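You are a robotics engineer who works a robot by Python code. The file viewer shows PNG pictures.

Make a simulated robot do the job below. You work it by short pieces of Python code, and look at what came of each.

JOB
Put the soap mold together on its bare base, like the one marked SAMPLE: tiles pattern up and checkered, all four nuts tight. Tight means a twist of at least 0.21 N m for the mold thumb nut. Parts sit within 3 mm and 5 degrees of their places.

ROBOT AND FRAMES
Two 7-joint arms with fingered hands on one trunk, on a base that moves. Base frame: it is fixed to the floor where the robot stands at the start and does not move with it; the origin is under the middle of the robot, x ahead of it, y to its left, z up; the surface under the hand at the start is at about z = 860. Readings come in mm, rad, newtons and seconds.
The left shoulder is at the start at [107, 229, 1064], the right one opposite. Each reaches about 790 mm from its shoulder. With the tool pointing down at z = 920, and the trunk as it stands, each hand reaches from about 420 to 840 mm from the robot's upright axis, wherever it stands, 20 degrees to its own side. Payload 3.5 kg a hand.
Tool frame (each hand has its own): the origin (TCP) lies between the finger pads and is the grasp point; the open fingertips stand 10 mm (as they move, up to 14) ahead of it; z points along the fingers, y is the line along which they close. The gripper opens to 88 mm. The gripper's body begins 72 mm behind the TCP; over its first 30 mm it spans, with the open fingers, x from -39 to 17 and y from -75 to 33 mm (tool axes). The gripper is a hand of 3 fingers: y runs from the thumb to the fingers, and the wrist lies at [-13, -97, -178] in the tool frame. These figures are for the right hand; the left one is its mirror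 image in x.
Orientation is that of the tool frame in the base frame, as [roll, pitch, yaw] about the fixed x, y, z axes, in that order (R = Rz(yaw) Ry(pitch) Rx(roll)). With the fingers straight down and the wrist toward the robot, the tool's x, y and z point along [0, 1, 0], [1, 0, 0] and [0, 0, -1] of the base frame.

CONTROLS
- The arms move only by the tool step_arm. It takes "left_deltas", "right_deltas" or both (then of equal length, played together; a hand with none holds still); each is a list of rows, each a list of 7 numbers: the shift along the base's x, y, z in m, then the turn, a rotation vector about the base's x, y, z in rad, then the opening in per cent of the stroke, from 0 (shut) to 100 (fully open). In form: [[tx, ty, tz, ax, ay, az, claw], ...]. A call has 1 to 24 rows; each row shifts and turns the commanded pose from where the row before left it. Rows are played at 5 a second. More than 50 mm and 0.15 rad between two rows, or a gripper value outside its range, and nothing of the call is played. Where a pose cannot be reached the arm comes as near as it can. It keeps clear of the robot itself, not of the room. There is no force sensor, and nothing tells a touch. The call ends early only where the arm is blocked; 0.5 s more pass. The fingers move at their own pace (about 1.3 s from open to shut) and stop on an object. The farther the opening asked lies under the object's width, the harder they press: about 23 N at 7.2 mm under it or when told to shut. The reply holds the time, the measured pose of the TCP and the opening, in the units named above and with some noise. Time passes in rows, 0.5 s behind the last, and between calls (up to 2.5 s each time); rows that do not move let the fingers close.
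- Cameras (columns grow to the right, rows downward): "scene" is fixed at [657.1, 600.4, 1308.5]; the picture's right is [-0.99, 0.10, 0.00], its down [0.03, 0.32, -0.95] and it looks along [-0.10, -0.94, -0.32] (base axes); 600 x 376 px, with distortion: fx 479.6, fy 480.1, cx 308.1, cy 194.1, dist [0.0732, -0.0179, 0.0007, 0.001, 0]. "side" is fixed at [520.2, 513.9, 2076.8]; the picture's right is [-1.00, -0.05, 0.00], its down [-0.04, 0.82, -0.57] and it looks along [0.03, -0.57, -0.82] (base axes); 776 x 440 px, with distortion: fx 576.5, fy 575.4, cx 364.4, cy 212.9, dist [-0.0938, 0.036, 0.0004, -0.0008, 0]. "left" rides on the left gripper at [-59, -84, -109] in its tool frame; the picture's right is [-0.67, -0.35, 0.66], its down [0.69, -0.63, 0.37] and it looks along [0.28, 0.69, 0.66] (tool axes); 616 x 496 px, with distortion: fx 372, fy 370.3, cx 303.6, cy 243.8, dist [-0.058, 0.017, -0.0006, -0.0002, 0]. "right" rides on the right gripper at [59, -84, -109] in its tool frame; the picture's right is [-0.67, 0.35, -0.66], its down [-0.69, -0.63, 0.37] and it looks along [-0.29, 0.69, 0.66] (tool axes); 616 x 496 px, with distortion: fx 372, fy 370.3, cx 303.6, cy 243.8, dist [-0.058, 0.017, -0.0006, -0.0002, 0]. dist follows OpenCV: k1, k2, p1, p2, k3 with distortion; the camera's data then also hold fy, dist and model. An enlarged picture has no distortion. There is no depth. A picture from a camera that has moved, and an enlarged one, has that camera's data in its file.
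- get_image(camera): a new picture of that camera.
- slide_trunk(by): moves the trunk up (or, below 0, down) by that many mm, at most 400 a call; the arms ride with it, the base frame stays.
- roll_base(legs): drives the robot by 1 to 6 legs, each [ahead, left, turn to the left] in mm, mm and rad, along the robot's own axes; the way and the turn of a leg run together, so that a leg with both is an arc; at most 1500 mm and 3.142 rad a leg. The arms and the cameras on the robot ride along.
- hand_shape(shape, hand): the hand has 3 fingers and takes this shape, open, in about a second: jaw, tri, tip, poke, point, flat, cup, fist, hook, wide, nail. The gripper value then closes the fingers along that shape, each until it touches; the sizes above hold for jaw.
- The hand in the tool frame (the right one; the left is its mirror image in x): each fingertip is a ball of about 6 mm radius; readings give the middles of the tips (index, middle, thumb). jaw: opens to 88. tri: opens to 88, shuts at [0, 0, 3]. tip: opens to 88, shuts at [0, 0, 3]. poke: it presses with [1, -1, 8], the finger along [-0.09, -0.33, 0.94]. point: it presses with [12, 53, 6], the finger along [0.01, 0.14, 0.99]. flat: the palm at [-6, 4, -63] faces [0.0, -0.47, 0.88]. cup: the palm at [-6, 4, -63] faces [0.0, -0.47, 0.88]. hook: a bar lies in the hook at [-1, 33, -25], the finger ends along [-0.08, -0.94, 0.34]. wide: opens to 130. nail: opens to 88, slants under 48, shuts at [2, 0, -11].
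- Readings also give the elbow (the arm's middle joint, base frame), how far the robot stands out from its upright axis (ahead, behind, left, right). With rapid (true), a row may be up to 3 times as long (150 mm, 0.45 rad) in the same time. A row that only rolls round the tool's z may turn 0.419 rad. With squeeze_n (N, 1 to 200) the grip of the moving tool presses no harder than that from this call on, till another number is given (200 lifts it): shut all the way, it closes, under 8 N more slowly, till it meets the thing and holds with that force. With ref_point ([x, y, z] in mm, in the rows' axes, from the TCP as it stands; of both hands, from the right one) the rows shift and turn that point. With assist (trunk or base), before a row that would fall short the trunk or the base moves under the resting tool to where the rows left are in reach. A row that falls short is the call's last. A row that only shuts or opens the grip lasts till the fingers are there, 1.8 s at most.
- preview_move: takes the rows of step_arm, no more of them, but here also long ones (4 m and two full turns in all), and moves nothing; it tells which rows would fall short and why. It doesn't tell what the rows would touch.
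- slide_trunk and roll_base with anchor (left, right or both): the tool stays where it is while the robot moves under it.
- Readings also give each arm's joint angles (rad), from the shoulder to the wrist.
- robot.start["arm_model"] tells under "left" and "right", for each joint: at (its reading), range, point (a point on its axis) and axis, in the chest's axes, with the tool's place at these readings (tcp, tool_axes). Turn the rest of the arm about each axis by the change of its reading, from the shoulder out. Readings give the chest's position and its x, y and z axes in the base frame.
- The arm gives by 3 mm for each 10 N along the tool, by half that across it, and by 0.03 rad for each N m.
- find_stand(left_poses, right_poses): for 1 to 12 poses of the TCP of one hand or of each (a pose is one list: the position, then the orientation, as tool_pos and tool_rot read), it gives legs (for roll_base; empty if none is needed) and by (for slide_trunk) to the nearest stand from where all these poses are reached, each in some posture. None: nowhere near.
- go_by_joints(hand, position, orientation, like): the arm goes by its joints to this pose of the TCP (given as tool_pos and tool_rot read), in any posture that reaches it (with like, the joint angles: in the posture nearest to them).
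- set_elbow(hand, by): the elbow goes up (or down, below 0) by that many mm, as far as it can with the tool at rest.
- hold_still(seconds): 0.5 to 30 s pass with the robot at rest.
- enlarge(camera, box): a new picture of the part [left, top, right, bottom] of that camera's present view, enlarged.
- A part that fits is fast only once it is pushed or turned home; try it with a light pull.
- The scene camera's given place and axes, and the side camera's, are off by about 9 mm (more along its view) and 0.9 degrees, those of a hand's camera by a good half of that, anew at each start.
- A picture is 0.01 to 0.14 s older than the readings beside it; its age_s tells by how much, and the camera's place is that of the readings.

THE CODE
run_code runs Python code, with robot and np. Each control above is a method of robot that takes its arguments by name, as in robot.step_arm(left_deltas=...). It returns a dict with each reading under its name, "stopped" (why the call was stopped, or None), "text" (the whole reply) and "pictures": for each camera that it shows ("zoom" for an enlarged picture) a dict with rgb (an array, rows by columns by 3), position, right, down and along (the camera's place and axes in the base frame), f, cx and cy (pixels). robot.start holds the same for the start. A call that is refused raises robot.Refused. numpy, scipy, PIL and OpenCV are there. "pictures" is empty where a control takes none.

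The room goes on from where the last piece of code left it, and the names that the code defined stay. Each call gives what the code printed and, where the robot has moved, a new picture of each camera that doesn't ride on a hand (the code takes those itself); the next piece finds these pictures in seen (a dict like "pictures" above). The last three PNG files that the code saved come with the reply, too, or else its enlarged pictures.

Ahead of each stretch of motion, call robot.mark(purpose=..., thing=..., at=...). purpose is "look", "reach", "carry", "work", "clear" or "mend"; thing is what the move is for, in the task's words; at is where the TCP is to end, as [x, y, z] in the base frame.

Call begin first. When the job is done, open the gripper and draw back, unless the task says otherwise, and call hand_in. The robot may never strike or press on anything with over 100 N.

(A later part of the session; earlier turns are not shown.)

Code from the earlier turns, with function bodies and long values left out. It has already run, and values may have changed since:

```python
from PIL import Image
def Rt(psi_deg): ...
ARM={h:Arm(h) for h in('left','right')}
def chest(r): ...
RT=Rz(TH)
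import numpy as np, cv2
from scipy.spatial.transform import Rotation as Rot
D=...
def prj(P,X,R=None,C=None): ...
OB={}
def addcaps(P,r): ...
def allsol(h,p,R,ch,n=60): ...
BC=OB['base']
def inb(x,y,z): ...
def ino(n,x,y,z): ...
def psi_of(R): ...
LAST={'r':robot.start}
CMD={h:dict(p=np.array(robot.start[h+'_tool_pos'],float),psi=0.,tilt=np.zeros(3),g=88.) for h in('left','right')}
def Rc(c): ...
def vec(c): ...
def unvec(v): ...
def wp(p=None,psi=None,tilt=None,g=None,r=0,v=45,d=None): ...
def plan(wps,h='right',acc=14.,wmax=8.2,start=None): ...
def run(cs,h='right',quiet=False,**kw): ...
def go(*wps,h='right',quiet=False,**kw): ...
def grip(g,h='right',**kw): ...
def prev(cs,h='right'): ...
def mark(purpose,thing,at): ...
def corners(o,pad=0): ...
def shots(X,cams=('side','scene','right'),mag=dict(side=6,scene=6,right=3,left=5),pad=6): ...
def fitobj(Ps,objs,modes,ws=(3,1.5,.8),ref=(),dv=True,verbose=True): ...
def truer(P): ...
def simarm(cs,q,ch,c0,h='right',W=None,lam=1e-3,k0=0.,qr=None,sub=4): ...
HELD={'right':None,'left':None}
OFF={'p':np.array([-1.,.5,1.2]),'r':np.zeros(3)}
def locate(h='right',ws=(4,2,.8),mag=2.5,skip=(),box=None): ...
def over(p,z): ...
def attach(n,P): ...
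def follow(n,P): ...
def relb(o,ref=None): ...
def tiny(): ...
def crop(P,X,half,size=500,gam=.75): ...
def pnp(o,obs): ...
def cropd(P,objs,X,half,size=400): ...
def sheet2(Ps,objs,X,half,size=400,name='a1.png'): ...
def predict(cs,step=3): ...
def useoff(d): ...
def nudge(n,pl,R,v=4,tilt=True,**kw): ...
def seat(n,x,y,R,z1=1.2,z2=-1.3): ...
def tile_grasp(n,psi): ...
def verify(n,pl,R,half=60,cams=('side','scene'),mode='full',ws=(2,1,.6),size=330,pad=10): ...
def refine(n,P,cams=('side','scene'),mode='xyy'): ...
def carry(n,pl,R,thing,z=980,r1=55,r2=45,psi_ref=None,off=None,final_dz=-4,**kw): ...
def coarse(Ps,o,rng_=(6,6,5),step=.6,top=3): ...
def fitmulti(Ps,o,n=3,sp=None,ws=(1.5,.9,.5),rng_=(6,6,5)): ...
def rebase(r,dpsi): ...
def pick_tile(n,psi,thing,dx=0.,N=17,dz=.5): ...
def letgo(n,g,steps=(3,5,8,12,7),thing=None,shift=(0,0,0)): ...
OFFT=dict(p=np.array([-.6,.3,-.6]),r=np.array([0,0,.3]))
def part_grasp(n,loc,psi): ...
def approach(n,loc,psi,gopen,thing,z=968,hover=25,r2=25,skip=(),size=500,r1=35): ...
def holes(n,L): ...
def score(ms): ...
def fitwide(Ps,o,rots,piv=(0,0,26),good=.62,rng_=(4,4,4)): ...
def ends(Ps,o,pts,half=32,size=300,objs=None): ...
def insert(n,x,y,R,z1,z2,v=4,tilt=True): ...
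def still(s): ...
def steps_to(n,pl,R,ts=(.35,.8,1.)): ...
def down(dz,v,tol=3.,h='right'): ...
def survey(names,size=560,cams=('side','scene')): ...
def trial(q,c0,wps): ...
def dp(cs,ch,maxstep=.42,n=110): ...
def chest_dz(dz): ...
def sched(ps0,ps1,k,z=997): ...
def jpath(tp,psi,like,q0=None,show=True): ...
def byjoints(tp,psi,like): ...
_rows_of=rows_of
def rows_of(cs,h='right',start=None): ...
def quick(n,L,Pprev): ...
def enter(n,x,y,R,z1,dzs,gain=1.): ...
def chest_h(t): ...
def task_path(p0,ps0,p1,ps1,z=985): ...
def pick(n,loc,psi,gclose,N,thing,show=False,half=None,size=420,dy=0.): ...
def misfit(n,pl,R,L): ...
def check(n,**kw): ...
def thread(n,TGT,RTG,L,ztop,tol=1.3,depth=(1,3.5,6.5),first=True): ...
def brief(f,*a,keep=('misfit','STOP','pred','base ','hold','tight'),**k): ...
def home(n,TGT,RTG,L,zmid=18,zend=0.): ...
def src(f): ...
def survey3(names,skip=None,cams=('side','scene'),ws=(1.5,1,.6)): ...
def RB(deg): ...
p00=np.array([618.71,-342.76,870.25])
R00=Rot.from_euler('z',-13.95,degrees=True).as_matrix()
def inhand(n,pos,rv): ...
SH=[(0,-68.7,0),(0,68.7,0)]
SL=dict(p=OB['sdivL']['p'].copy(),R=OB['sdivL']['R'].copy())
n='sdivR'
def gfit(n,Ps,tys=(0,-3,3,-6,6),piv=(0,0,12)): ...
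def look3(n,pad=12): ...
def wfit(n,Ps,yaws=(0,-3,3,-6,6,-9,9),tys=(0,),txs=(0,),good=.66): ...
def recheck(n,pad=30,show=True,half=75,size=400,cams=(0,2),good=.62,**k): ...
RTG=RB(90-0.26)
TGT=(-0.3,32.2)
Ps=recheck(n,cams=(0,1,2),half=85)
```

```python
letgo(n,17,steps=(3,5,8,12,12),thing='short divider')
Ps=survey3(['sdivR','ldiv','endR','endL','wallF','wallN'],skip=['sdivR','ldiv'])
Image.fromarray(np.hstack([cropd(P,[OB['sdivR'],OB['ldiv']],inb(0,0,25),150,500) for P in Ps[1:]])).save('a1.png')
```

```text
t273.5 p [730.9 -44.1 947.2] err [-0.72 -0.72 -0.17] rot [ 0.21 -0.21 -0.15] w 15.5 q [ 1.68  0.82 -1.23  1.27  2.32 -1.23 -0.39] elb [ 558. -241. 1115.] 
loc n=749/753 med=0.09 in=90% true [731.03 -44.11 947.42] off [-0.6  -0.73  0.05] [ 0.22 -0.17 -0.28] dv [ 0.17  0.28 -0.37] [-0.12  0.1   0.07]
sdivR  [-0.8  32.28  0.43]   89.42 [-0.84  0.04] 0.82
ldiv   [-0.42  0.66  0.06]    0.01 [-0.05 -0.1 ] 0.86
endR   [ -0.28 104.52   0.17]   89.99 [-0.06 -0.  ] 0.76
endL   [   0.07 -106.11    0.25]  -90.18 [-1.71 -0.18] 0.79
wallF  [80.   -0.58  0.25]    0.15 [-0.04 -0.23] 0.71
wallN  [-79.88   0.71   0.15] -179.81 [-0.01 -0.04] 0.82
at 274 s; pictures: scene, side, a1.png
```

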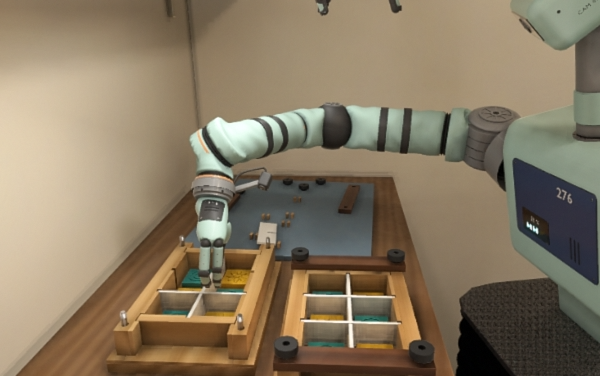

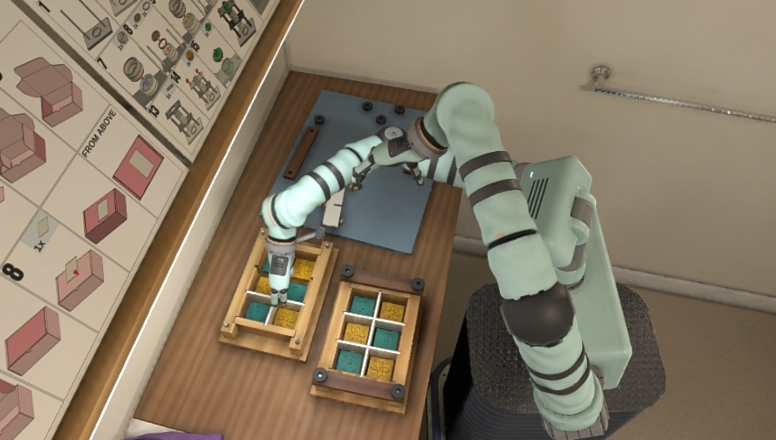

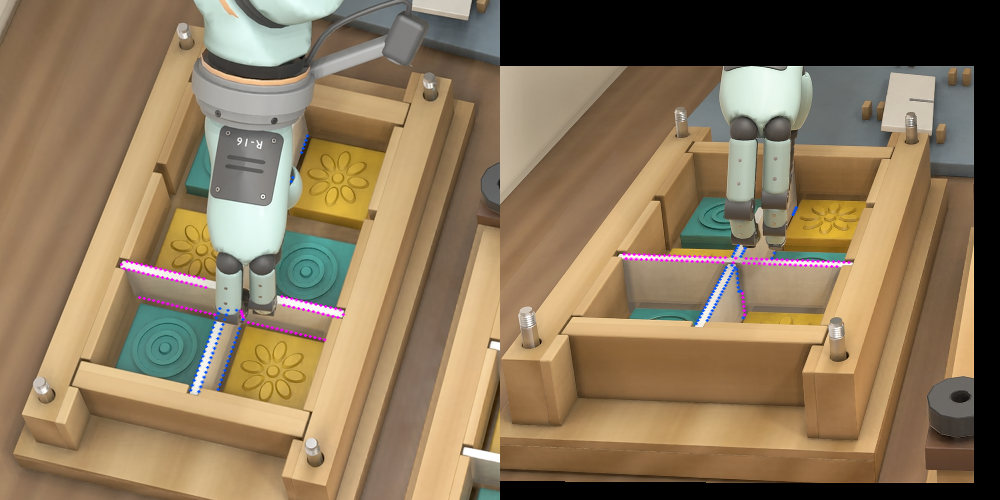

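```python
A=ARM['right'];ch=chest(LAST['r']);ex=BC['R'][:,0]
def lerp(keys,ns):
    cs=[]
    for a,b,k in zip(keys[:-1],keys[1:],ns):
        for t in np.arange(1,k+1)/k: cs.append(unvec(vec(a)+(vec(b)-vec(a))*t))
    return cs
def K(p,psi,tilt=(0,0,0),g=20): return dict(p=np.array(p,float),psi=float(psi),tilt=np.array(tilt,float),g=g)
def simrep(keys,ns,q0=None,ch=ch):
    q0=LAST['r']['right_joint angles'] if q0 is None else q0
    out=simarm(lerp(keys,ns),q0,ch,keys[0]);i=0
    for k in ns:
        seg=out[i:i+k];i+=k;Q=np.array([s[0] for s in seg]);mg=np.minimum(Q-A.rng[:,0],A.rng[:,1]-Q)
        print(Q[-1],'elb',(RT.T@seg[-1][1]).round(),'mg %.2f j%d'%(mg.min(),mg.min(0).argmin()+1),'err %.1f'%max(s[2] for s in seg))
    return out
pk=ino('sdivL',0,27,19);print(pk)
keys=[dict(CMD['right']),K(over(pk,965),-4),K(pk,-4),K(over(pk,965),-4),K(inb(20,-125,85),-100),K(inb(20,-125,48),-100),K(inb(20,-170,90),-100),K(inb(20,-170,45),-100,ex*np.radians(80)),K(inb(20,-135,43),-100,ex*np.radians(80)),K(inb(20,-135,100),-100,ex*np.radians(80)),K(inb(20,-33,90),-100),K(inb(20,-33,28),-100)]
out=simrep(keys,[12,4,4,10,3,3,10,3,3,10,4])
for nm,k in [('place',keys[5]),('horiz',keys[8]),('ins',keys[-1]),('pick176',K(pk,176)),('pick-4',K(pk,-4))]:
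    Q,E,mg=allsol('right',k['p'],Rc(k),ch,100);print(nm,len(Q))
    for f in(1,-1):
        s=(Q[:,5]*f>0)&(E[:,2]>1000)
        if s.any(): j=np.where(s)[0][mg[s].argmax()];print('   ',f,Q[j],(RT.T@E[j]).round(),'%.2f'%mg[j])
```

```text
[ 650.43 -308.95  885.14]
[ 1.79  1.67 -1.53  2.11  1.57 -1.23  1.44] elb [ 422. -433. 1187.] mg 0.41 j4 err 0.0
[ 1.62  1.6  -1.6   2.11  1.27 -1.08  1.56] elb [ 439. -429. 1163.] mg 0.39 j4 err 0.0
[ 1.79  1.67 -1.53  2.11  1.57 -1.23  1.44] elb [ 422. -433. 1187.] mg 0.39 j4 err 0.0
[ 2.23  0.54 -2.37  0.98  2.77 -1.98  2.96] elb [ 528. -129. 1228.] mg 0.04 j7 err 0.0
[ 2.17  0.52 -2.37  0.99  2.71 -1.9   2.96] elb [ 535. -127. 1211.] mg 0.04 j7 err 0.0
[ 2.27  0.66 -2.39  1.11  2.68 -1.91  2.92] elb [ 527. -164. 1245.] mg 0.05 j7 err 0.0
[ 1.48  1.31 -1.42  1.28  2.84 -1.25  2.12] elb [ 497. -380. 1116.] mg 0.02 j5 err 0.0
[ 1.51  1.26 -1.44  1.31  2.79 -1.18  2.17] elb [ 507. -367. 1115.] mg 0.04 j5 err 0.0
[ 1.62  1.3  -1.44  1.32  2.82 -1.28  2.28] elb [ 502. -369. 1141.] mg 0.04 j5 err 0.0
[ 1.99  0.14 -2.11  0.16  2.83 -2.45  2.98] elb [ 514.  -30. 1124.] mg 0.02 j7 err 9.1
[ 1.9   0.09 -2.2   0.16  2.83 -2.33  2.98] elb [ 513.  -29. 1092.] mg 0.02 j7 err 7.9
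place 159
    1 [ 2.    0.62 -1.95  0.97 -2.18  2.19 -1.5 ] [ 551. -160. 1174.] 0.61
    -1 [ 1.52 -0.17  0.79  0.97 -0.31 -2.59  2.45] [ 493.  -23. 1010.] 0.23
horiz 303
    1 [ 1.23  1.17 -0.95  1.27 -1.4   1.39 -1.55] [ 504. -368. 1060.] 1.24
    -1 [ 1.09  1.06 -0.63  1.27  2.38 -1.56  2.52] [ 501. -360. 1022.] 0.48
ins 272
    1 [ 1.84 -0.12  1.55  0.31  0.43  2.3  -2.1 ] [ 506.  -19. 1089.] 0.28
    -1 [ 1.84 -0.12  1.55  0.31 -1.03 -2.3   2.72] [ 506.  -19. 1089.] 0.28
pick176 79
    1 [ 1.84  0.99 -1.94  1.08 -1.62  2.25 -0.4 ] [ 544. -280. 1154.] 0.61
    -1 [ 1.87  0.02  2.01  1.08 -0.96 -2.59 -2.75] [ 527.  -53. 1097.] 0.25
pick-4 437
    1 [ 2.04  1.55 -2.12  2.09 -2.42  0.9  -1.99] [ 446. -409. 1201.] 0.43
    -1 [ 0.67  1.23 -0.33  2.06  1.37 -1.66  1.39] [ 428. -432. 1004.] 0.45
at 274 s; pictures: none, as the robot has not moved
```

```python
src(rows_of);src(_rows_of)
def rows_long(cs,c0=None):
    c0=c0 or CMD['right'];rows=[]
    for c in cs:
        rows.append([*((c['p']-c0['p'])/1000),*Rot.from_matrix(Rc(c)@Rc(c0).T).as_rotvec(),float(c['g']/88*100)]);c0=c
    return [[float(x) for x in r] for r in rows]
keys=[dict(CMD['right']),K(over(pk,965),-4),K(pk,-4),K(over(pk,965),-4),K(inb(20,-125,85),-100),K(inb(20,-125,48),-100),K(inb(20,-170,90),-100),K(inb(20,-170,45),-100,ex*np.radians(80)),K(inb(20,-135,43),-100,ex*np.radians(80)),K(inb(20,-135,100),-100,ex*np.radians(80))]
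print(robot.preview_move(right_deltas=rows_long(lerp(keys,[2,1,1,3,1,1,3,1,1])))['text'])
```

```text
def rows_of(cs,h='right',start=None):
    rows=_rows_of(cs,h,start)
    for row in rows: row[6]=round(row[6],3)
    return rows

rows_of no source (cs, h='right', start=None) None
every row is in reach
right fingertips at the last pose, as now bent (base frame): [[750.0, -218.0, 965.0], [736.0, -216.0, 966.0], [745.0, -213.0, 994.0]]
at 274 s; pictures: scene, side
```

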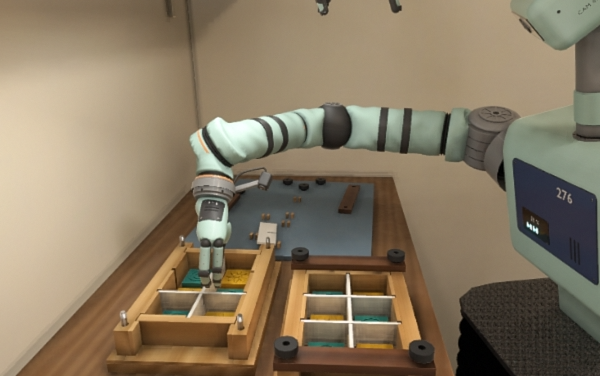

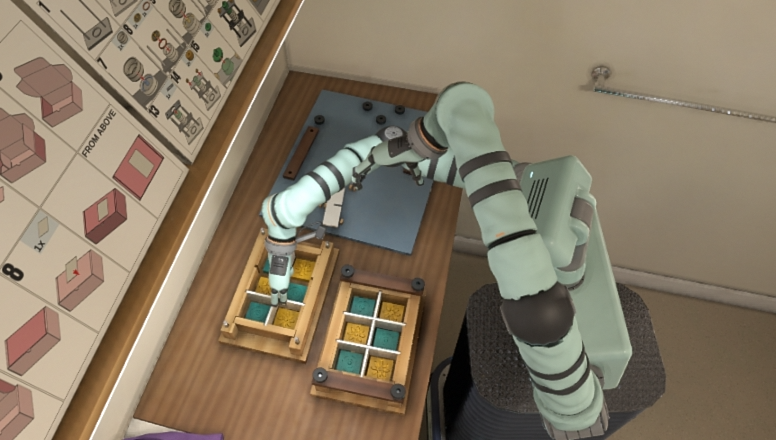

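```python
o=OB['sdivL'];Pq=shots(corners(o,30),('side','scene'))
for Q in Pq: Q['caps']=[]
fitobj(Pq,[o],['full'],ws=(1.2,.6));print(o['R'],o['p'])
def drawbox(im,inv,P,c,R,hs,col=(0,255,0)):
    u0=inv((0,0));s=1/(inv((1,0))[0]-u0[0])
    V=np.array([[x,y,z] for x in(-1,1) for y in(-1,1) for z in(-1,1)]);X=(V*hs)@R.T+c;uv=(prj(P,X)[0]-u0)*s
    for i in range(8):
        for j in range(i):
            if np.abs(V[i]-V[j]).sum()==2: cv2.line(im,tuple(np.round(uv[i]*8).astype(int)),tuple(np.round(uv[j]*8).astype(int)),col,1,cv2.LINE_AA,3)
BL=[p00+R00@[x,y,6] for x,y in[(-6.2,52.6),(6.2,52.6),(48.6,18.3),(61,18.3),(-6.2,-57),(6.2,-57)]];hs=np.array([2.7,5.5,6])
ims=[]
for P in Pq:
    im,inv=crop(P,ino('sdivL',0,20,19),50,600)
    for b in BL: drawbox(im,inv,P,b,R00,hs)
    ims.append(im)
Image.fromarray(np.hstack(ims)).save('a1.png')
for b in BL: print(o['R'].T@(b+[0,0,6]-o['p']))
```

```text
sdivL [ 630.06 -334.23  879.98] yaw 36.73 tilt [33.51 76.66] ['side n=115/143 med=0.15 in=83%', 'scene n=124/124 med=0.11 in=98%']
[[ 0.14  0.06  0.99]
 [ 0.1   0.99 -0.07]
 [-0.99  0.11  0.13]] [ 630.06 -334.23  879.98]
[ 1.58 43.65 -7.49]
[ 2.91 41.38  4.63]
[ 2.96  0.09 40.26]
[ 4.29 -2.18 52.38]
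[-12.78 -63.41 -26.02]
[-11.45 -65.69 -13.9 ]
at 274 s; pictures: a1.png
```

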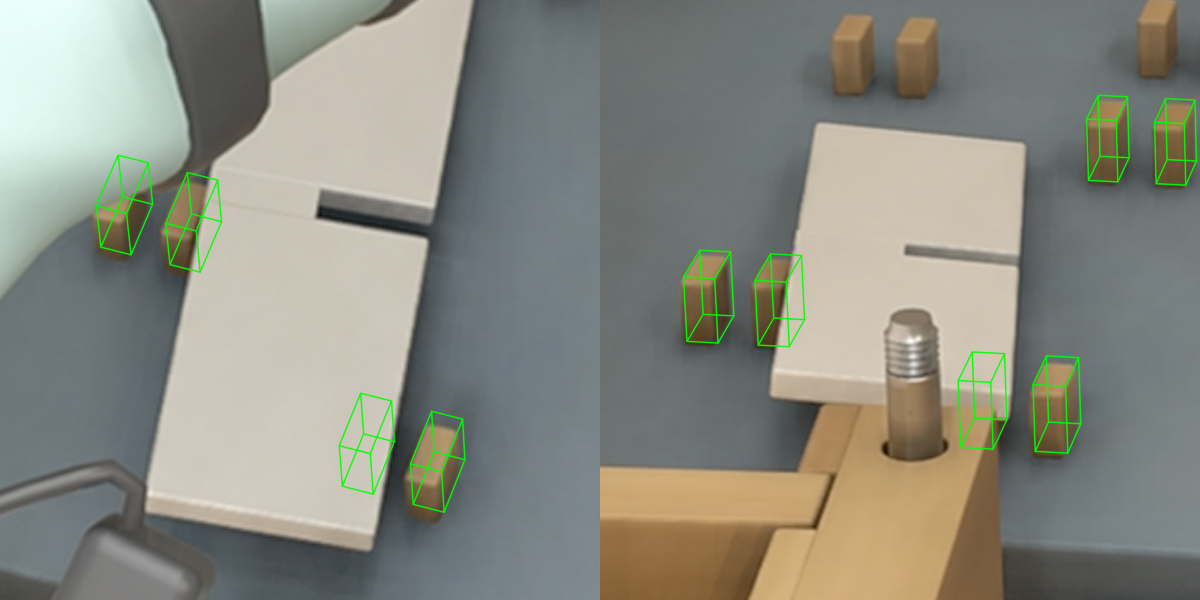

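```python
def pt_of(R):
    ps=psi_of(R);return ps,Rot.from_matrix(R@Rt(ps).T).as_rotvec()
n='sdivL';o=OB[n];useoff(OFFT);OFF['p']=np.array([0.2,0.2,-0.1])
def wpose(o):
    Rtl=o['R'][:,[1,2,0]];return ino('sdivL',-2.0,28,18.9)+Rtl@[0,0.5,0],Rtl
g,Rtl=wpose(o);ps,tl=pt_of(Rtl);print(g,ps,np.degrees(tl))
hv=g-24*Rtl[:,2];mark('mend','short divider',g)
cs=plan([wp(over(CMD['right']['p'],964),r=12),wp(over(hv-OFF['p'],964),ps,tl,g=50,r=30),wp(hv-OFF['p'])]);predict(cs);assert prev(cs)
r=run(cs);print(r['right_fingertips'])
Ps=look3(n,20);fitobj(Ps,[o],['full'],ws=(1.5,.8));sheet2(Ps,[o],g,50,400)
```

```text
[ 650.59 -308.03  887.52] -4.133815108179612 [ 5.8  -7.83  0.41]
pred end [ 1.52  1.72 -1.49  2.2   1.12 -0.93  1.62] elb [ 407. -449. 1166.] minz 1121 minV -450 margin 0.31 j4 err 0.0
15 every row is in reach
t277.0 p [ 645.4 -311.8  910.1] err [-1.73 -1.14 -1.18] rot [ 0.12  0.19 -0.15] w 49.5 q [ 1.48  1.72 -1.44  2.2   1.12 -0.94  1.62] elb [ 410. -448. 1164.] 
[[5.7, 30.8, 4.1], [-8.7, 30.5, 3.3], [-0.1, -31.2, 2.8]]
loc n=525/530 med=0.09 in=85% true [ 645.12 -311.38  911.42] off [-2.01 -0.72  0.14] [ 0.15  0.2  -0.17] dv [-1.34  0.33  0.88] [-0.05 -0.06  0.02]
sdivL [ 630.08 -333.9   879.66] yaw 31.93 tilt [29.73 76.46] ['right n=109/109 med=0.05 in=85%', 'side n=112/118 med=0.18 in=91%', 'scene n=125/125 med=0.13 in=96%']
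at 277 s; pictures: scene, side, a1.png
```

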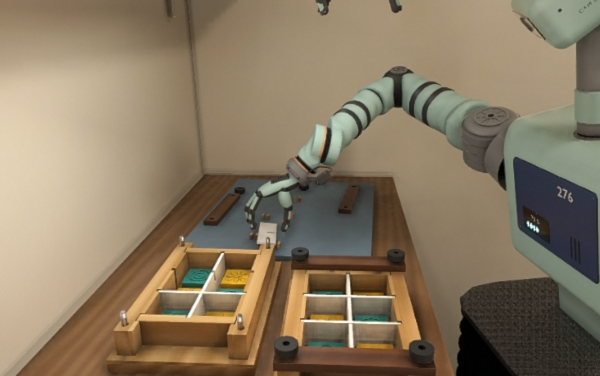

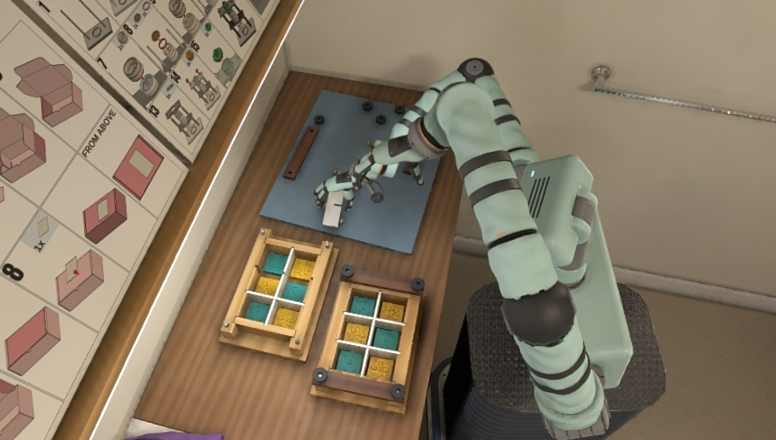

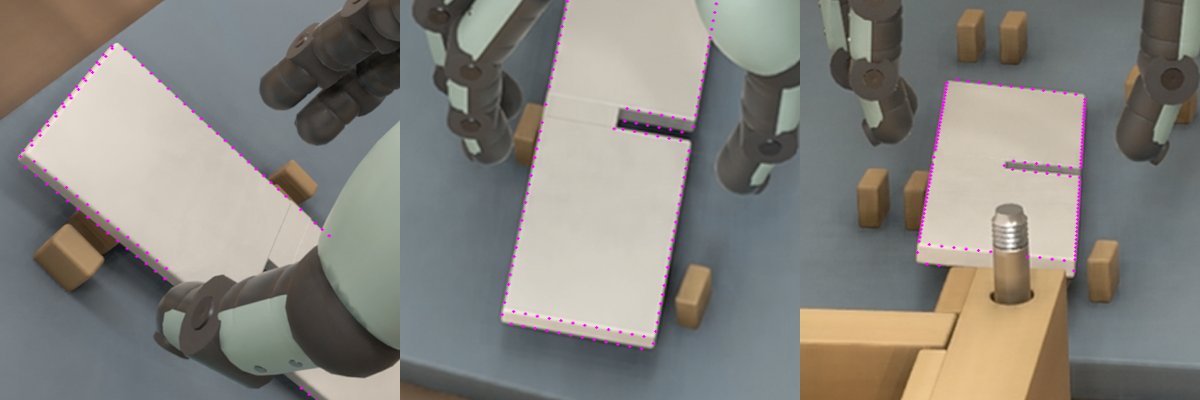

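```python
Rtl=o['R'][:,[1,2,0]];g=ino(n,-1.2,28,18.9)+Rtl@[0,0.5,0];ps,tl=pt_of(Rot.from_rotvec(-np.radians(OFF['r'])).as_matrix()@Rtl)
r=go(wp(g-OFF['p']+[-0.5,-0.2,0],ps,tl,g=47,v=12));print(r['right_fingertips'])
Ps=look3(n,20);P=Ps[0];print('tips in plate',np.array([o['R'].T@(P['tp']+P['tR']@np.array(t)-o['p']) for t in r['right_fingertips']]))
sheet2(Ps,[o],g,42,400)
```

```text
t278.0 p [ 652.1 -308.4  886.8] err [-0.01 -1.27  0.09] rot [ 0.02  0.33 -0.26] w 47.1 q [ 1.44  1.66 -1.49  2.18  0.95 -0.91  1.73] elb [ 420. -445. 1156.] 
[[5.2, 28.7, 4.5], [-8.5, 30.8, 3.1], [0.4, -29.8, 2.7]]
loc n=416/417 med=0.09 in=86% true [ 650.63 -308.31  887.41] off [-1.47 -1.17  0.71] [ 0.17  0.26 -0.24] dv [-0.17  0.77  0.26] [-0.06 -0.02  0.11]
tips in plate [[  2.71  32.57  48.27]
 [  1.31  18.87  50.35]
 [  0.86  27.85 -10.23]]
at 278 s; pictures: scene, side, a1.png
```

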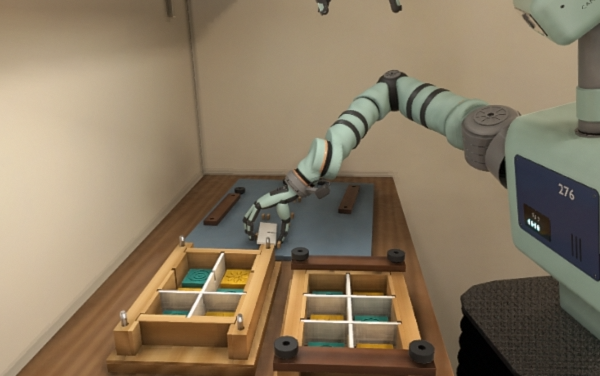

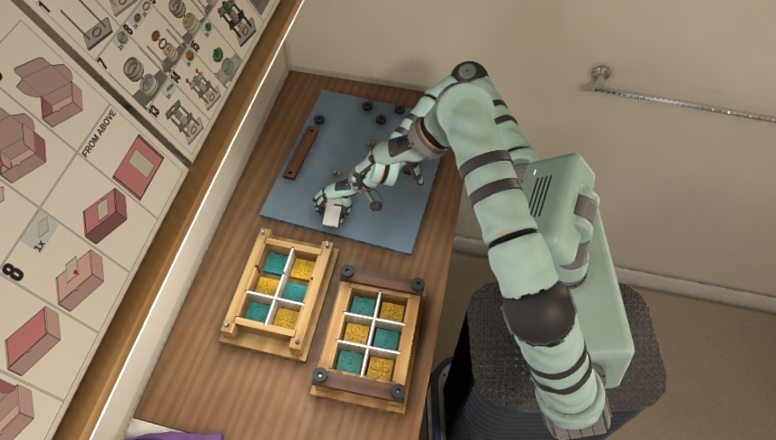

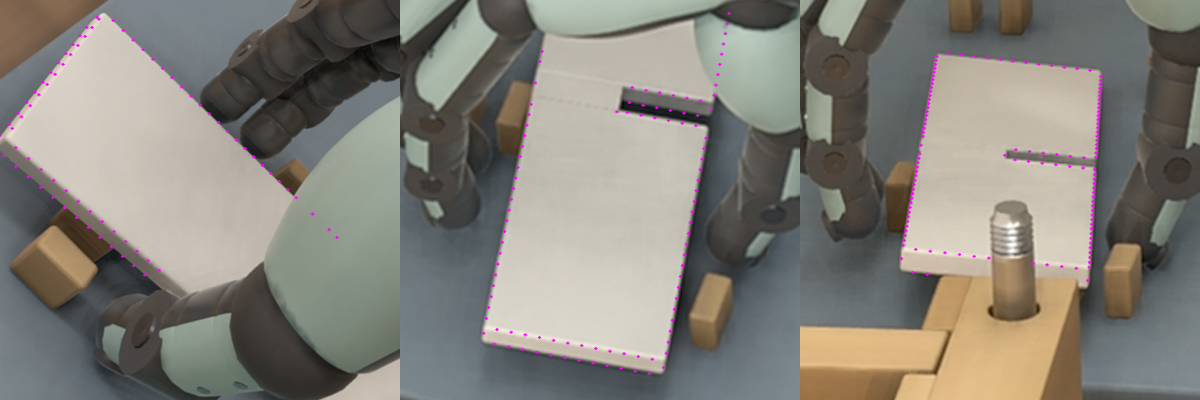

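```python
c0=CMD['right'];run([dict(c0,p=c0['p']+1.0*Rtl[:,2])],quiet=True)
r=grip(31,squeeze_n=8);r=still(0.6);print(r['right_fingertips'])
Ps=look3(n,20);P=Ps[0];fitmulti(Ps,o,rng_=(3,3,3));attach(n,P);HELD['right']=n
print('tips in plate',np.array([o['R'].T@(P['tp']+P['tR']@np.array(t)-o['p']) for t in r['right_fingertips']]))
sheet2(Ps,[o],g,42,400)
```

```text
t279.9 p [ 651.8 -307.6  886.3] err [-0.46 -0.57  0.58] rot [ 0.02  0.33 -0.26] w 28.4 q [ 1.44  1.66 -1.49  2.18  0.95 -0.91  1.73] elb [ 419. -446. 1156.] 
t280.5 p [ 651.8 -307.7  886.3] err [-0.46 -0.67  0.58] rot [ 0.02  0.33 -0.26] w 26.7 q [ 1.44  1.66 -1.49  2.18  0.95 -0.91  1.73] elb [ 419. -446. 1156.] 
[[4.8, 19.1, 4.0], [-9.6, 19.4, 2.7], [-0.2, -20.7, 2.2]]
loc n=413/414 med=0.09 in=85% true [ 650.78 -308.31  885.95] off [-1.49 -1.28  0.22] [ 0.16  0.28 -0.22] dv [-0.32 -0.34  0.52] [-0.08 -0.   -0.02]
score 0.36 sdivL [ 632.52 -334.54  881.33] yaw 24.93 tilt [24.12 74.54] ['right n=68/95 med=0.09 in=97%', 'side n=60/71 med=0.30 in=62%', 'scene n=42/83 med=0.42 in=45%']
in hand [-27.58 -16.76  -0.93] [-0.06 86.6   0.59]
tips in plate [[ 7.25 32.09 35.73]
 [ 5.88 17.69 36.01]
 [ 3.06 27.39 -3.93]]
at 280 s; pictures: scene, side, a1.png
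```

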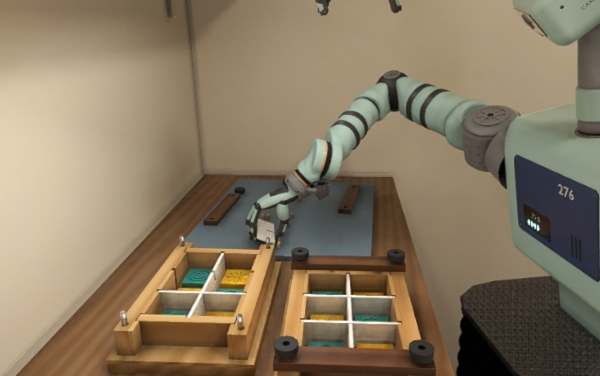

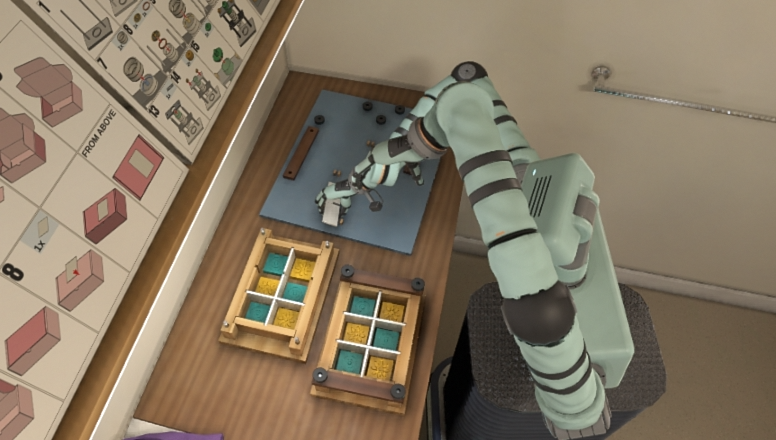

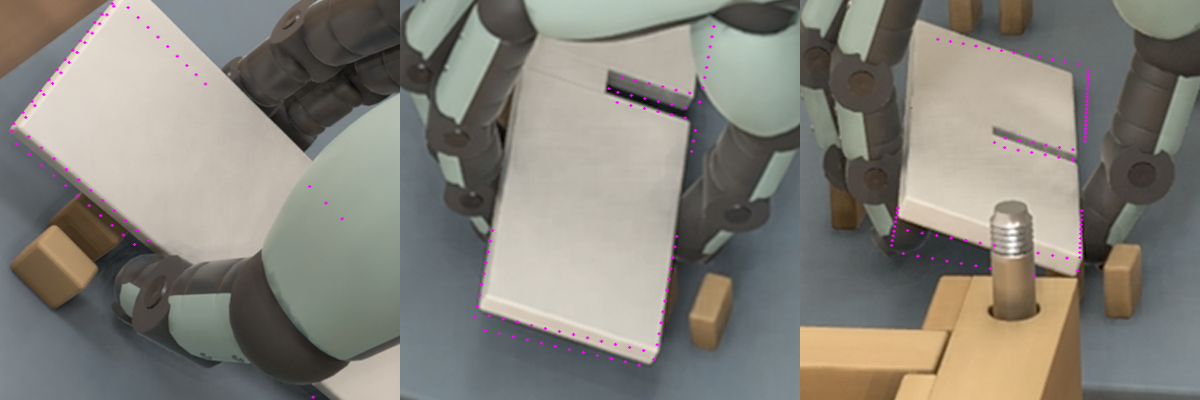

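```python
Ps=look3(n,25);P=Ps[0]
r=LAST['r']
Image.fromarray(np.hstack([crop(Q,g+[0,-10,5],55,600)[0] for Q in (Ps[0],Ps[2])])).save('a1.png')
best=[]
p0,R0=SL['p'].copy(),SL['R'].copy();piv=np.array([0,28,0.])
for a in(-8,-12,-16,-20,-24,8,12,16,20,24):
  for b in(0,3,-3):
    R=R0@Rot.from_euler('yz',[a,b],degrees=True).as_matrix();o['R']=R;o['p']=p0+R0@piv-R@piv+[2,0,0]
    if R[2,2]<R0[2,2]: continue
    o['p']=o['p']+coarse(Ps,o,(4,4,4),.8,1)[0]
    ms=fitobj(Ps,[o],['full'],ws=(3,2,1,.5),verbose=False);best.append((score(ms),o['p'].copy(),o['R'].copy(),a,b))
best.sort(key=lambda x:-x[0]);print([(round(b[0],2),b[3],b[4]) for b in best[:5]]);o['score'],o['p'],o['R']=best[0][:3];attach(n,P)
print(o['R'],corners(o)-[0,0,870.25])
print('tips in plate',np.array([o['R'].T@(P['tp']+P['tR']@np.array(t)-o['p']) for t in r['right_fingertips']]))
Image.fromarray(np.hstack([cropd(Q,[o],g+[0,-10,5],55,420) for Q in Ps])).save('a2.png')
```

```text
loc n=414/414 med=0.09 in=85% true [ 650.78 -308.31  885.95] off [-1.48 -1.28  0.22] [ 0.15  0.28 -0.22] dv [-0.31 -0.34  0.51] [-0.08  0.   -0.02]
[(np.float64(0.53), -8, 3), (np.float64(0.53), -20, 0), (np.float64(0.53), -12, 3), (np.float64(0.52), -20, 3), (np.float64(0.51), -24, 0)]
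in hand [-27.06 -15.68  -0.36] [ 0.78 76.85  2.32]
[[ 0.38  0.03  0.92]
 [ 0.12  0.99 -0.08]
 [-0.92  0.14  0.37]] [[ 630.6  -402.34    3.6 ]
 [ 665.51 -405.4    17.64]
 [ 634.86 -266.35   22.61]
 [ 669.77 -269.41   36.65]
 [ 632.56 -401.74   -1.15]
 [ 667.47 -404.8    12.89]
 [ 636.83 -265.75   17.87]
 [ 671.73 -268.81   31.91]]
tips in plate [[13.32 30.94 33.3 ]
 [11.59 16.59 33.69]
 [ 2.35 26.87 -5.11]]
at 280 s; pictures: a1.png, a2.png
```

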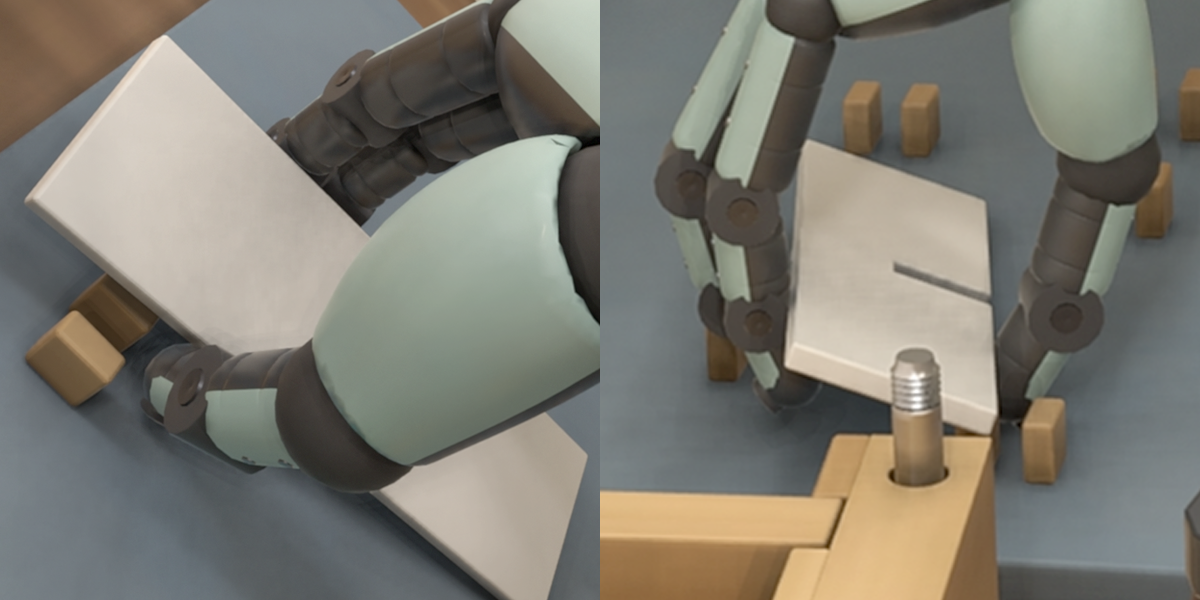

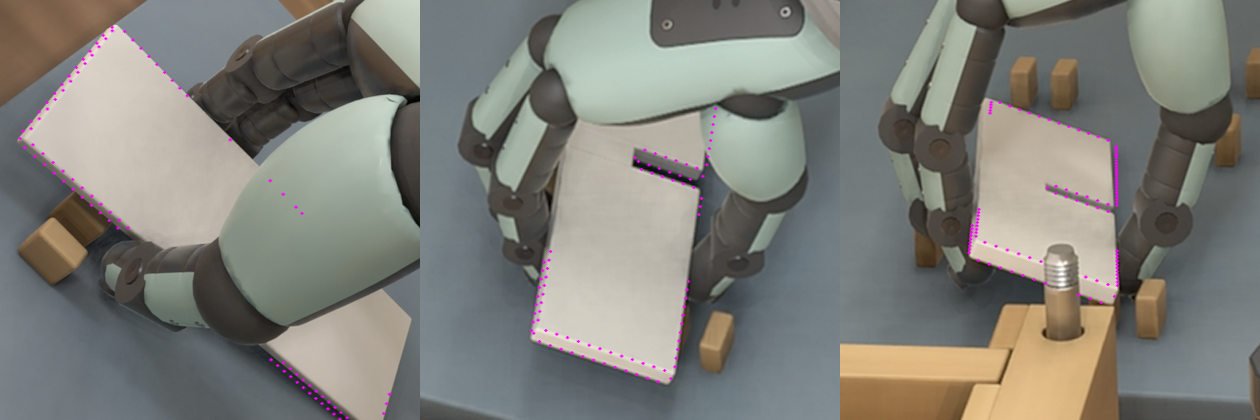

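```python
X_=g+[0,-10,5];i0=crop(Ps[0],X_,55,600)[1];i1=crop(Ps[2],X_,55,600)[1];t=-D['dt'];L=D['ds'];H=D['dh']
obs=[(Ps[0],(t,L,H),i0((165,35))),(Ps[0],(t,L,0),i0((29,200))),(Ps[0],(t,-L,H),i0((587,457))),
 (Ps[2],(t,-L,H),i1((205,140))),(Ps[2],(t,-L,0),i1((386,200))),(Ps[2],(t,L,H),i1((191,343))),(Ps[2],(t,L,0),i1((397,414)))]
print(pnp(o,obs));ms=fitobj(Ps,[o],['full'],ws=(1,.6));print(score(ms));attach(n,P)
print(o['R'],corners(o)-[0,0,870.25])
print('tips in plate',np.array([o['R'].T@(P['tp']+P['tR']@np.array(t)-o['p']) for t in r['right_fingertips']]))
Image.fromarray(np.hstack([cropd(Q,[o],g+[0,-10,5],55,420) for Q in Ps])).save('a2.png')
```

```text
0.5252216981845446
sdivL [ 634.48 -334.35  881.02] yaw 16.43 tilt [16.82 65.43] ['right n=91/92 med=0.05 in=99%', 'side n=76/86 med=0.11 in=82%', 'scene n=95/95 med=0.10 in=91%']
0.6972852740195555
in hand [-27.32 -14.89  -0.31] [ 0.04 76.22  2.84]
[[ 0.39  0.02  0.92]
 [ 0.11  0.99 -0.07]
 [-0.91  0.13  0.38]] [[ 632.26 -402.73    4.07]
 [ 667.02 -405.28   18.56]
 [ 634.69 -266.57   22.2 ]
 [ 669.46 -269.12   36.68]
 [ 634.27 -402.14   -0.65]
 [ 669.04 -404.69   13.83]
 [ 636.7  -265.98   17.47]
 [ 671.47 -268.53   31.95]]
tips in plate [[13.42 30.74 32.87]
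 [11.71 16.39 33.07]
 [ 2.05 27.23 -5.48]]
at 280 s; pictures: a2.png
```

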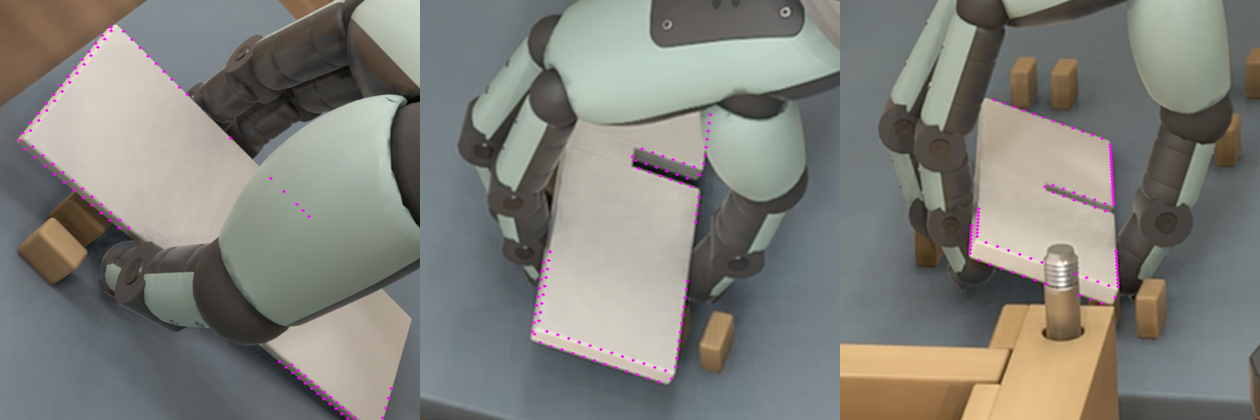

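```python
mark('mend','short divider',inb(28,-125,45))
c0=CMD['right'];r=run([dict(c0,p=c0['p']+[0,0,d]) for d in (2.5,7,12,14)]);print(r['right_fingertips'])
def recheck2(n,rots,pad=25,half=70,size=420,good=.62,show=True,cams=(0,1,2)):
    o=OB[n];P=locate(skip=[n]);follow(n,P);Ps=[P]+shots(corners(o,pad),('side','scene'));rt=truer(P)
    for Q in Ps: addcaps(Q,rt)
    fitwide(Ps,o,rots,piv=o['R'].T@(P['tp']-o['p']),good=good,rng_=(3,3,3));attach(n,P)
    if show: sheet2([Ps[i] for i in cams],[o],corners(o).mean(0),half,size)
    else: tiny()
    print('tips in plate',np.array([o['R'].T@(P['tp']+P['tR']@np.array(t)-o['p']) for t in LAST['r']['right_fingertips']]).ravel())
    return Ps
RW=[(0,0,0),(0,0,3),(0,0,-3),(0,0,6),(0,0,-6),(0,4,0),(0,-4,0),(3,0,0),(-3,0,0),(0,0,10),(0,0,-10),(0,0,15),(0,0,-15)]
Ps=recheck2(n,RW)
```

```text
t281.6 p [ 652.1 -308.   898.9] err [-0.16 -0.97 -0.82] rot [ 0.02  0.33 -0.15] w 29.9 q [ 1.46  1.68 -1.48  2.19  1.01 -0.92  1.7 ] elb [ 416. -445. 1160.] 
[[4.1, 20.8, 3.0], [-9.2, 21.7, 3.5], [-0.2, -20.7, 2.2]]
loc n=478/484 med=0.09 in=86% true [ 651.22 -307.99  899.55] off [-1.05 -0.96 -0.17] [ 0.12  0.26 -0.2 ] dv [0.07 0.22 1.84] [-0.09 -0.05  0.1 ]
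[((0, 0, 0), np.float64(0.34)), ((0, 0, 3), np.float64(0.41)), ((0, 0, -3), np.float64(0.22)), ((0, 0, 6), np.float64(0.47)), ((0, 0, -6), np.float64(0.19)), ((0, 4, 0), np.float64(0.27)), ((0, -4, 0), np.float64(0.23)), ((3, 0, 0), np.float64(0.28)), ((-3, 0, 0), np.float64(0.22)), ((0, 0, 10), np.float64(0.67))]
sdivL [ 636.11 -333.53  890.85] yaw 39.33 tilt [36.25 62.23] ['right n=90/91 med=0.04 in=96%', 'side n=81/89 med=0.13 in=80%', 'scene n=42/42 med=0.10 in=100%']
in hand [-27.15 -14.33   3.66] [ 6.55 80.04  9.61]
tips in plate [10.9  29.08 35.32  9.07 15.87 35.87  2.53 27.06 -5.52]
at 282 s; pictures: scene, side, a1.png
```

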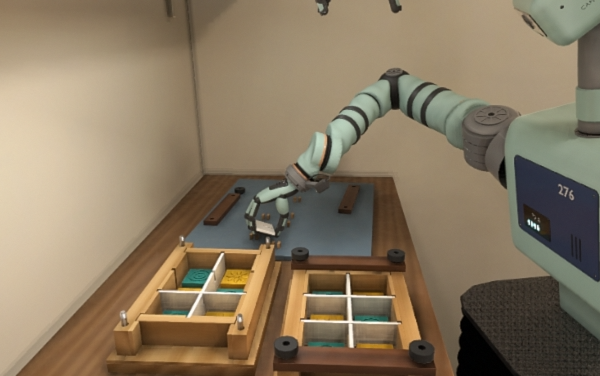

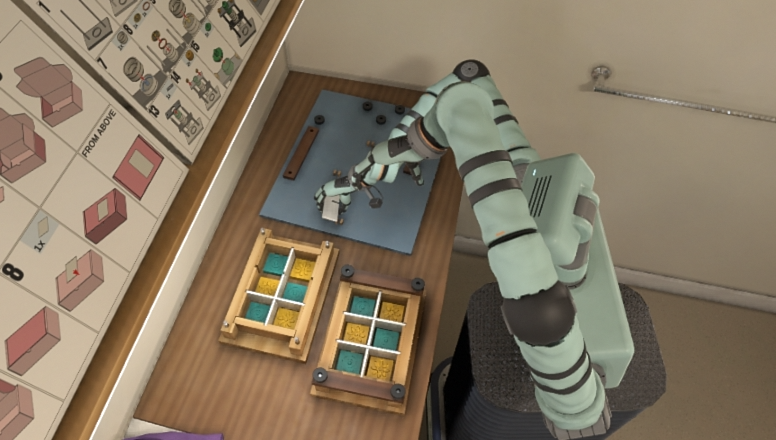

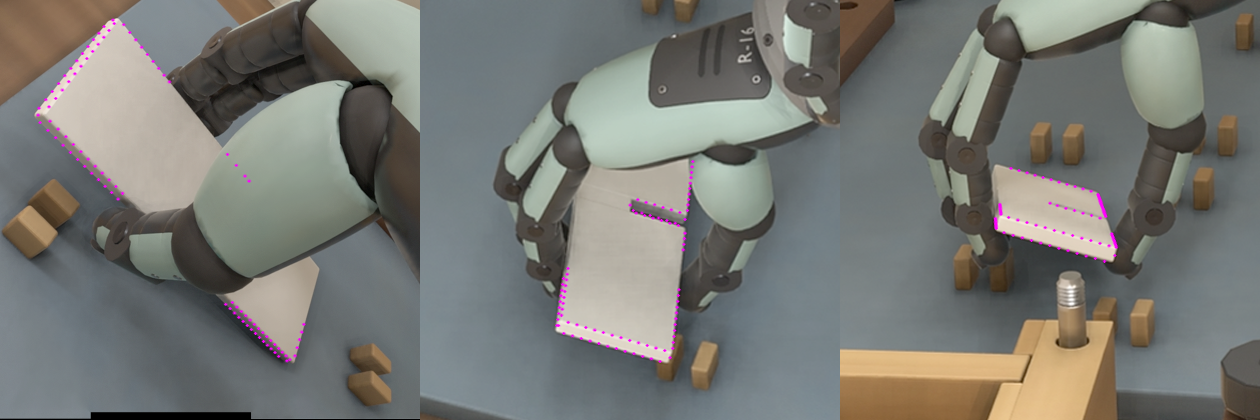

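```python
print(corners(o)-[0,0,870.25]);r=still(0.5);print(r['right_fingertips']);Ps=recheck2(n,RW,cams=(0,2),half=45,size=550);print(corners(o)[:,2]-870.25)
```

```text
[[ 636.72 -400.25    4.06]
 [ 672.4  -402.9    16.08]
 [ 633.82 -268.19   41.82]
 [ 669.51 -270.84   53.84]
 [ 638.4  -398.87   -0.63]
 [ 674.08 -401.52   11.39]
 [ 635.5  -266.81   37.13]
 [ 671.19 -269.47   49.15]]
t282.1 p [ 652.1 -308.1  898.8] err [-0.16 -1.07 -0.92] rot [ 0.02  0.33 -0.26] w 30.0 q [ 1.46  1.68 -1.48  2.19  1.01 -0.92  1.7 ] elb [ 416. -445. 1160.] 
[[4.1, 20.8, 3.0], [-9.2, 21.7, 3.5], [-0.2, -20.7, 2.2]]
loc n=478/482 med=0.09 in=86% true [ 651.22 -308.08  899.53] off [-1.04 -1.05 -0.2 ] [ 0.12  0.25 -0.23] dv [0.09 0.17 1.91] [-0.09 -0.04  0.1 ]
[((0, 0, 0), np.float64(0.66))]
sdivL [ 636.07 -333.59  890.87] yaw 39.33 tilt [36.26 62.24] ['right n=90/91 med=0.04 in=93%', 'side n=82/89 med=0.15 in=76%', 'scene n=42/42 med=0.08 in=100%']
in hand [-27.13 -14.36   3.6 ] [ 6.55 80.07  9.61]
tips in plate [10.93 29.04 35.34  9.11 15.84 35.89  2.58 27.03 -5.49]
[ 4.08 16.09 41.84 53.85 -0.61 11.4  37.15 49.16]
at 282 s; pictures: scene, side, a1.png
```

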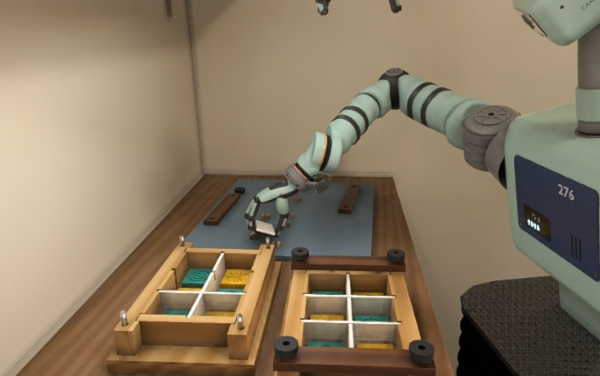

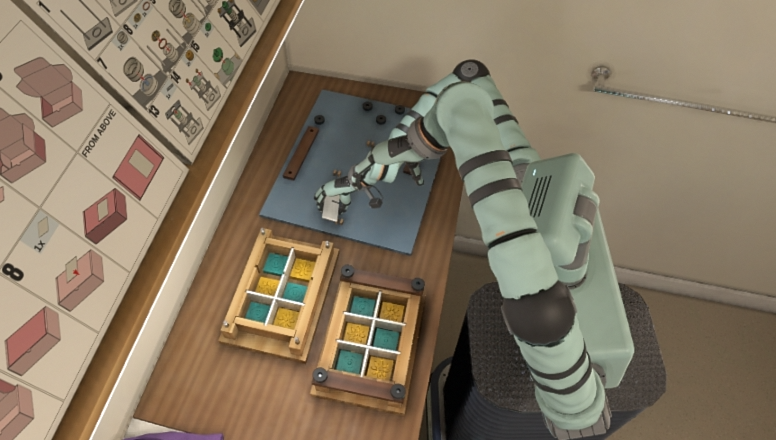

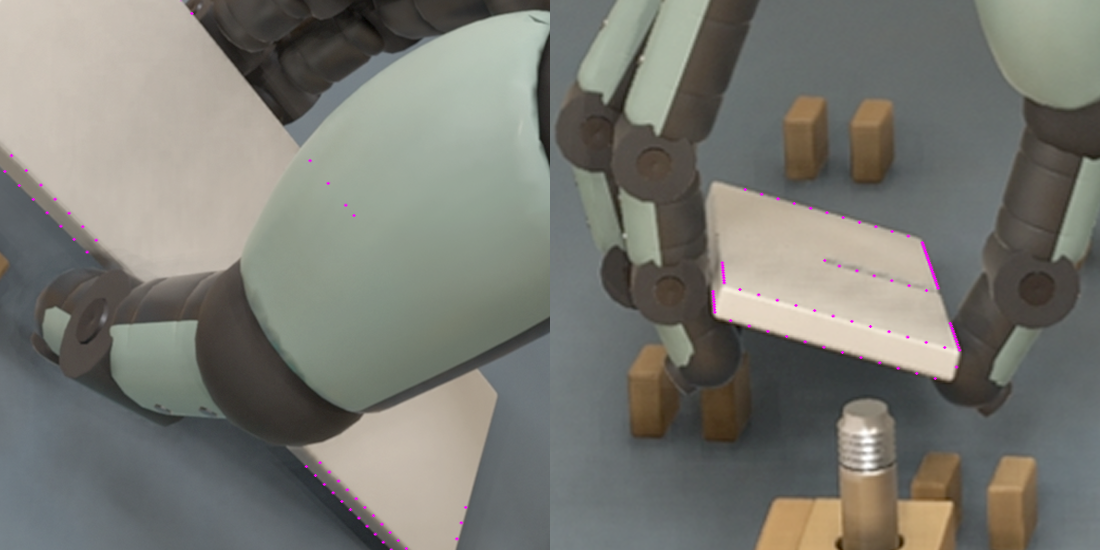

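```python
r=grip(20,squeeze_n=8);r=still(0.8);print(r['right_fingertips'])
RW2=[(0,a,b) for a in(0,-5,-10,-16,5,10) for b in(0,-4,4,-8)]
Ps=recheck2(n,RW2,cams=(0,2),half=50,size=550);print(corners(o)[:,2]-870.25)
```

```text
t283.0 p [ 652.1 -308.1  898.8] err [-0.16 -1.07 -0.92] rot [ 0.02  0.33 -0.26] w 21.6 q [ 1.46  1.68 -1.48  2.19  1.01 -0.92  1.7 ] elb [ 416. -445. 1160.] 
t283.8 p [ 652.1 -308.1  898.8] err [-0.16 -1.07 -0.92] rot [ 0.02  0.33 -0.26] w 17.7 q [ 1.46  1.68 -1.48  2.19  1.01 -0.92  1.7 ] elb [ 416. -445. 1160.] 
[[5.1, 13.2, 2.7], [-9.1, 13.9, 3.4], [0.8, -14.0, 2.2]]
loc n=480/483 med=0.09 in=86% true [ 651.23 -308.07  899.53] off [-1.03 -1.04 -0.19] [ 0.12  0.25 -0.23] dv [0.1  0.17 1.92] [-0.09 -0.05  0.1 ]
[((0, 0, 0), np.float64(0.17)), ((0, 0, -4), np.float64(0.15)), ((0, 0, 4), np.float64(0.15)), ((0, 0, -8), np.float64(0.14)), ((0, -5, 0), np.float64(0.12)), ((0, -5, -4), np.float64(0.1)), ((0, -5, 4), np.float64(0.14)), ((0, -5, -8), np.float64(0.12)), ((0, -10, 0), np.float64(0.1)), ((0, -10, -4), np.float64(0.1)), ((0, -10, 4), np.float64(0.18)), ((0, -10, -8), np.float64(0.12)), ((0, -16, 0), np.float64(0.17)), ((0, -16, -4), np.float64(0.14)), ((0, -16, 4), np.float64(0.18)), ((0, -16, -8), np.float64(0.16)), ((0, 5, 0), np.float64(0.16)), ((0, 5, -4), np.float64(0.21)), ((0, 5, 4), np.float64(0.12)), ((0, 5, -8), np.float64(0.17)), ((0, 10, 0), np.float64(0.12)), ((0, 10, -4), np.float64(0.19)), ((0, 10, 4), np.float64(0.13)), ((0, 10, -8), np.float64(0.13))]
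sdivL [ 638.37 -336.99  897.04] yaw 44.80 tilt [39.   68.12] ['right n=34/89 med=0.08 in=94%', 'side n=31/78 med=0.33 in=58%', 'scene n=11/44 med=0.37 in=64%']
in hand [-29.72 -10.92  -2.43] [ 3.17 86.52  7.81]
tips in plate [10.73 32.55 25.41  9.7  18.36 25.38  8.2  29.86 -1.88]
[14.26 22.43 44.24 52.4   9.34 17.51 39.31 47.48]
at 284 s; pictures: scene, side, a1.png
```

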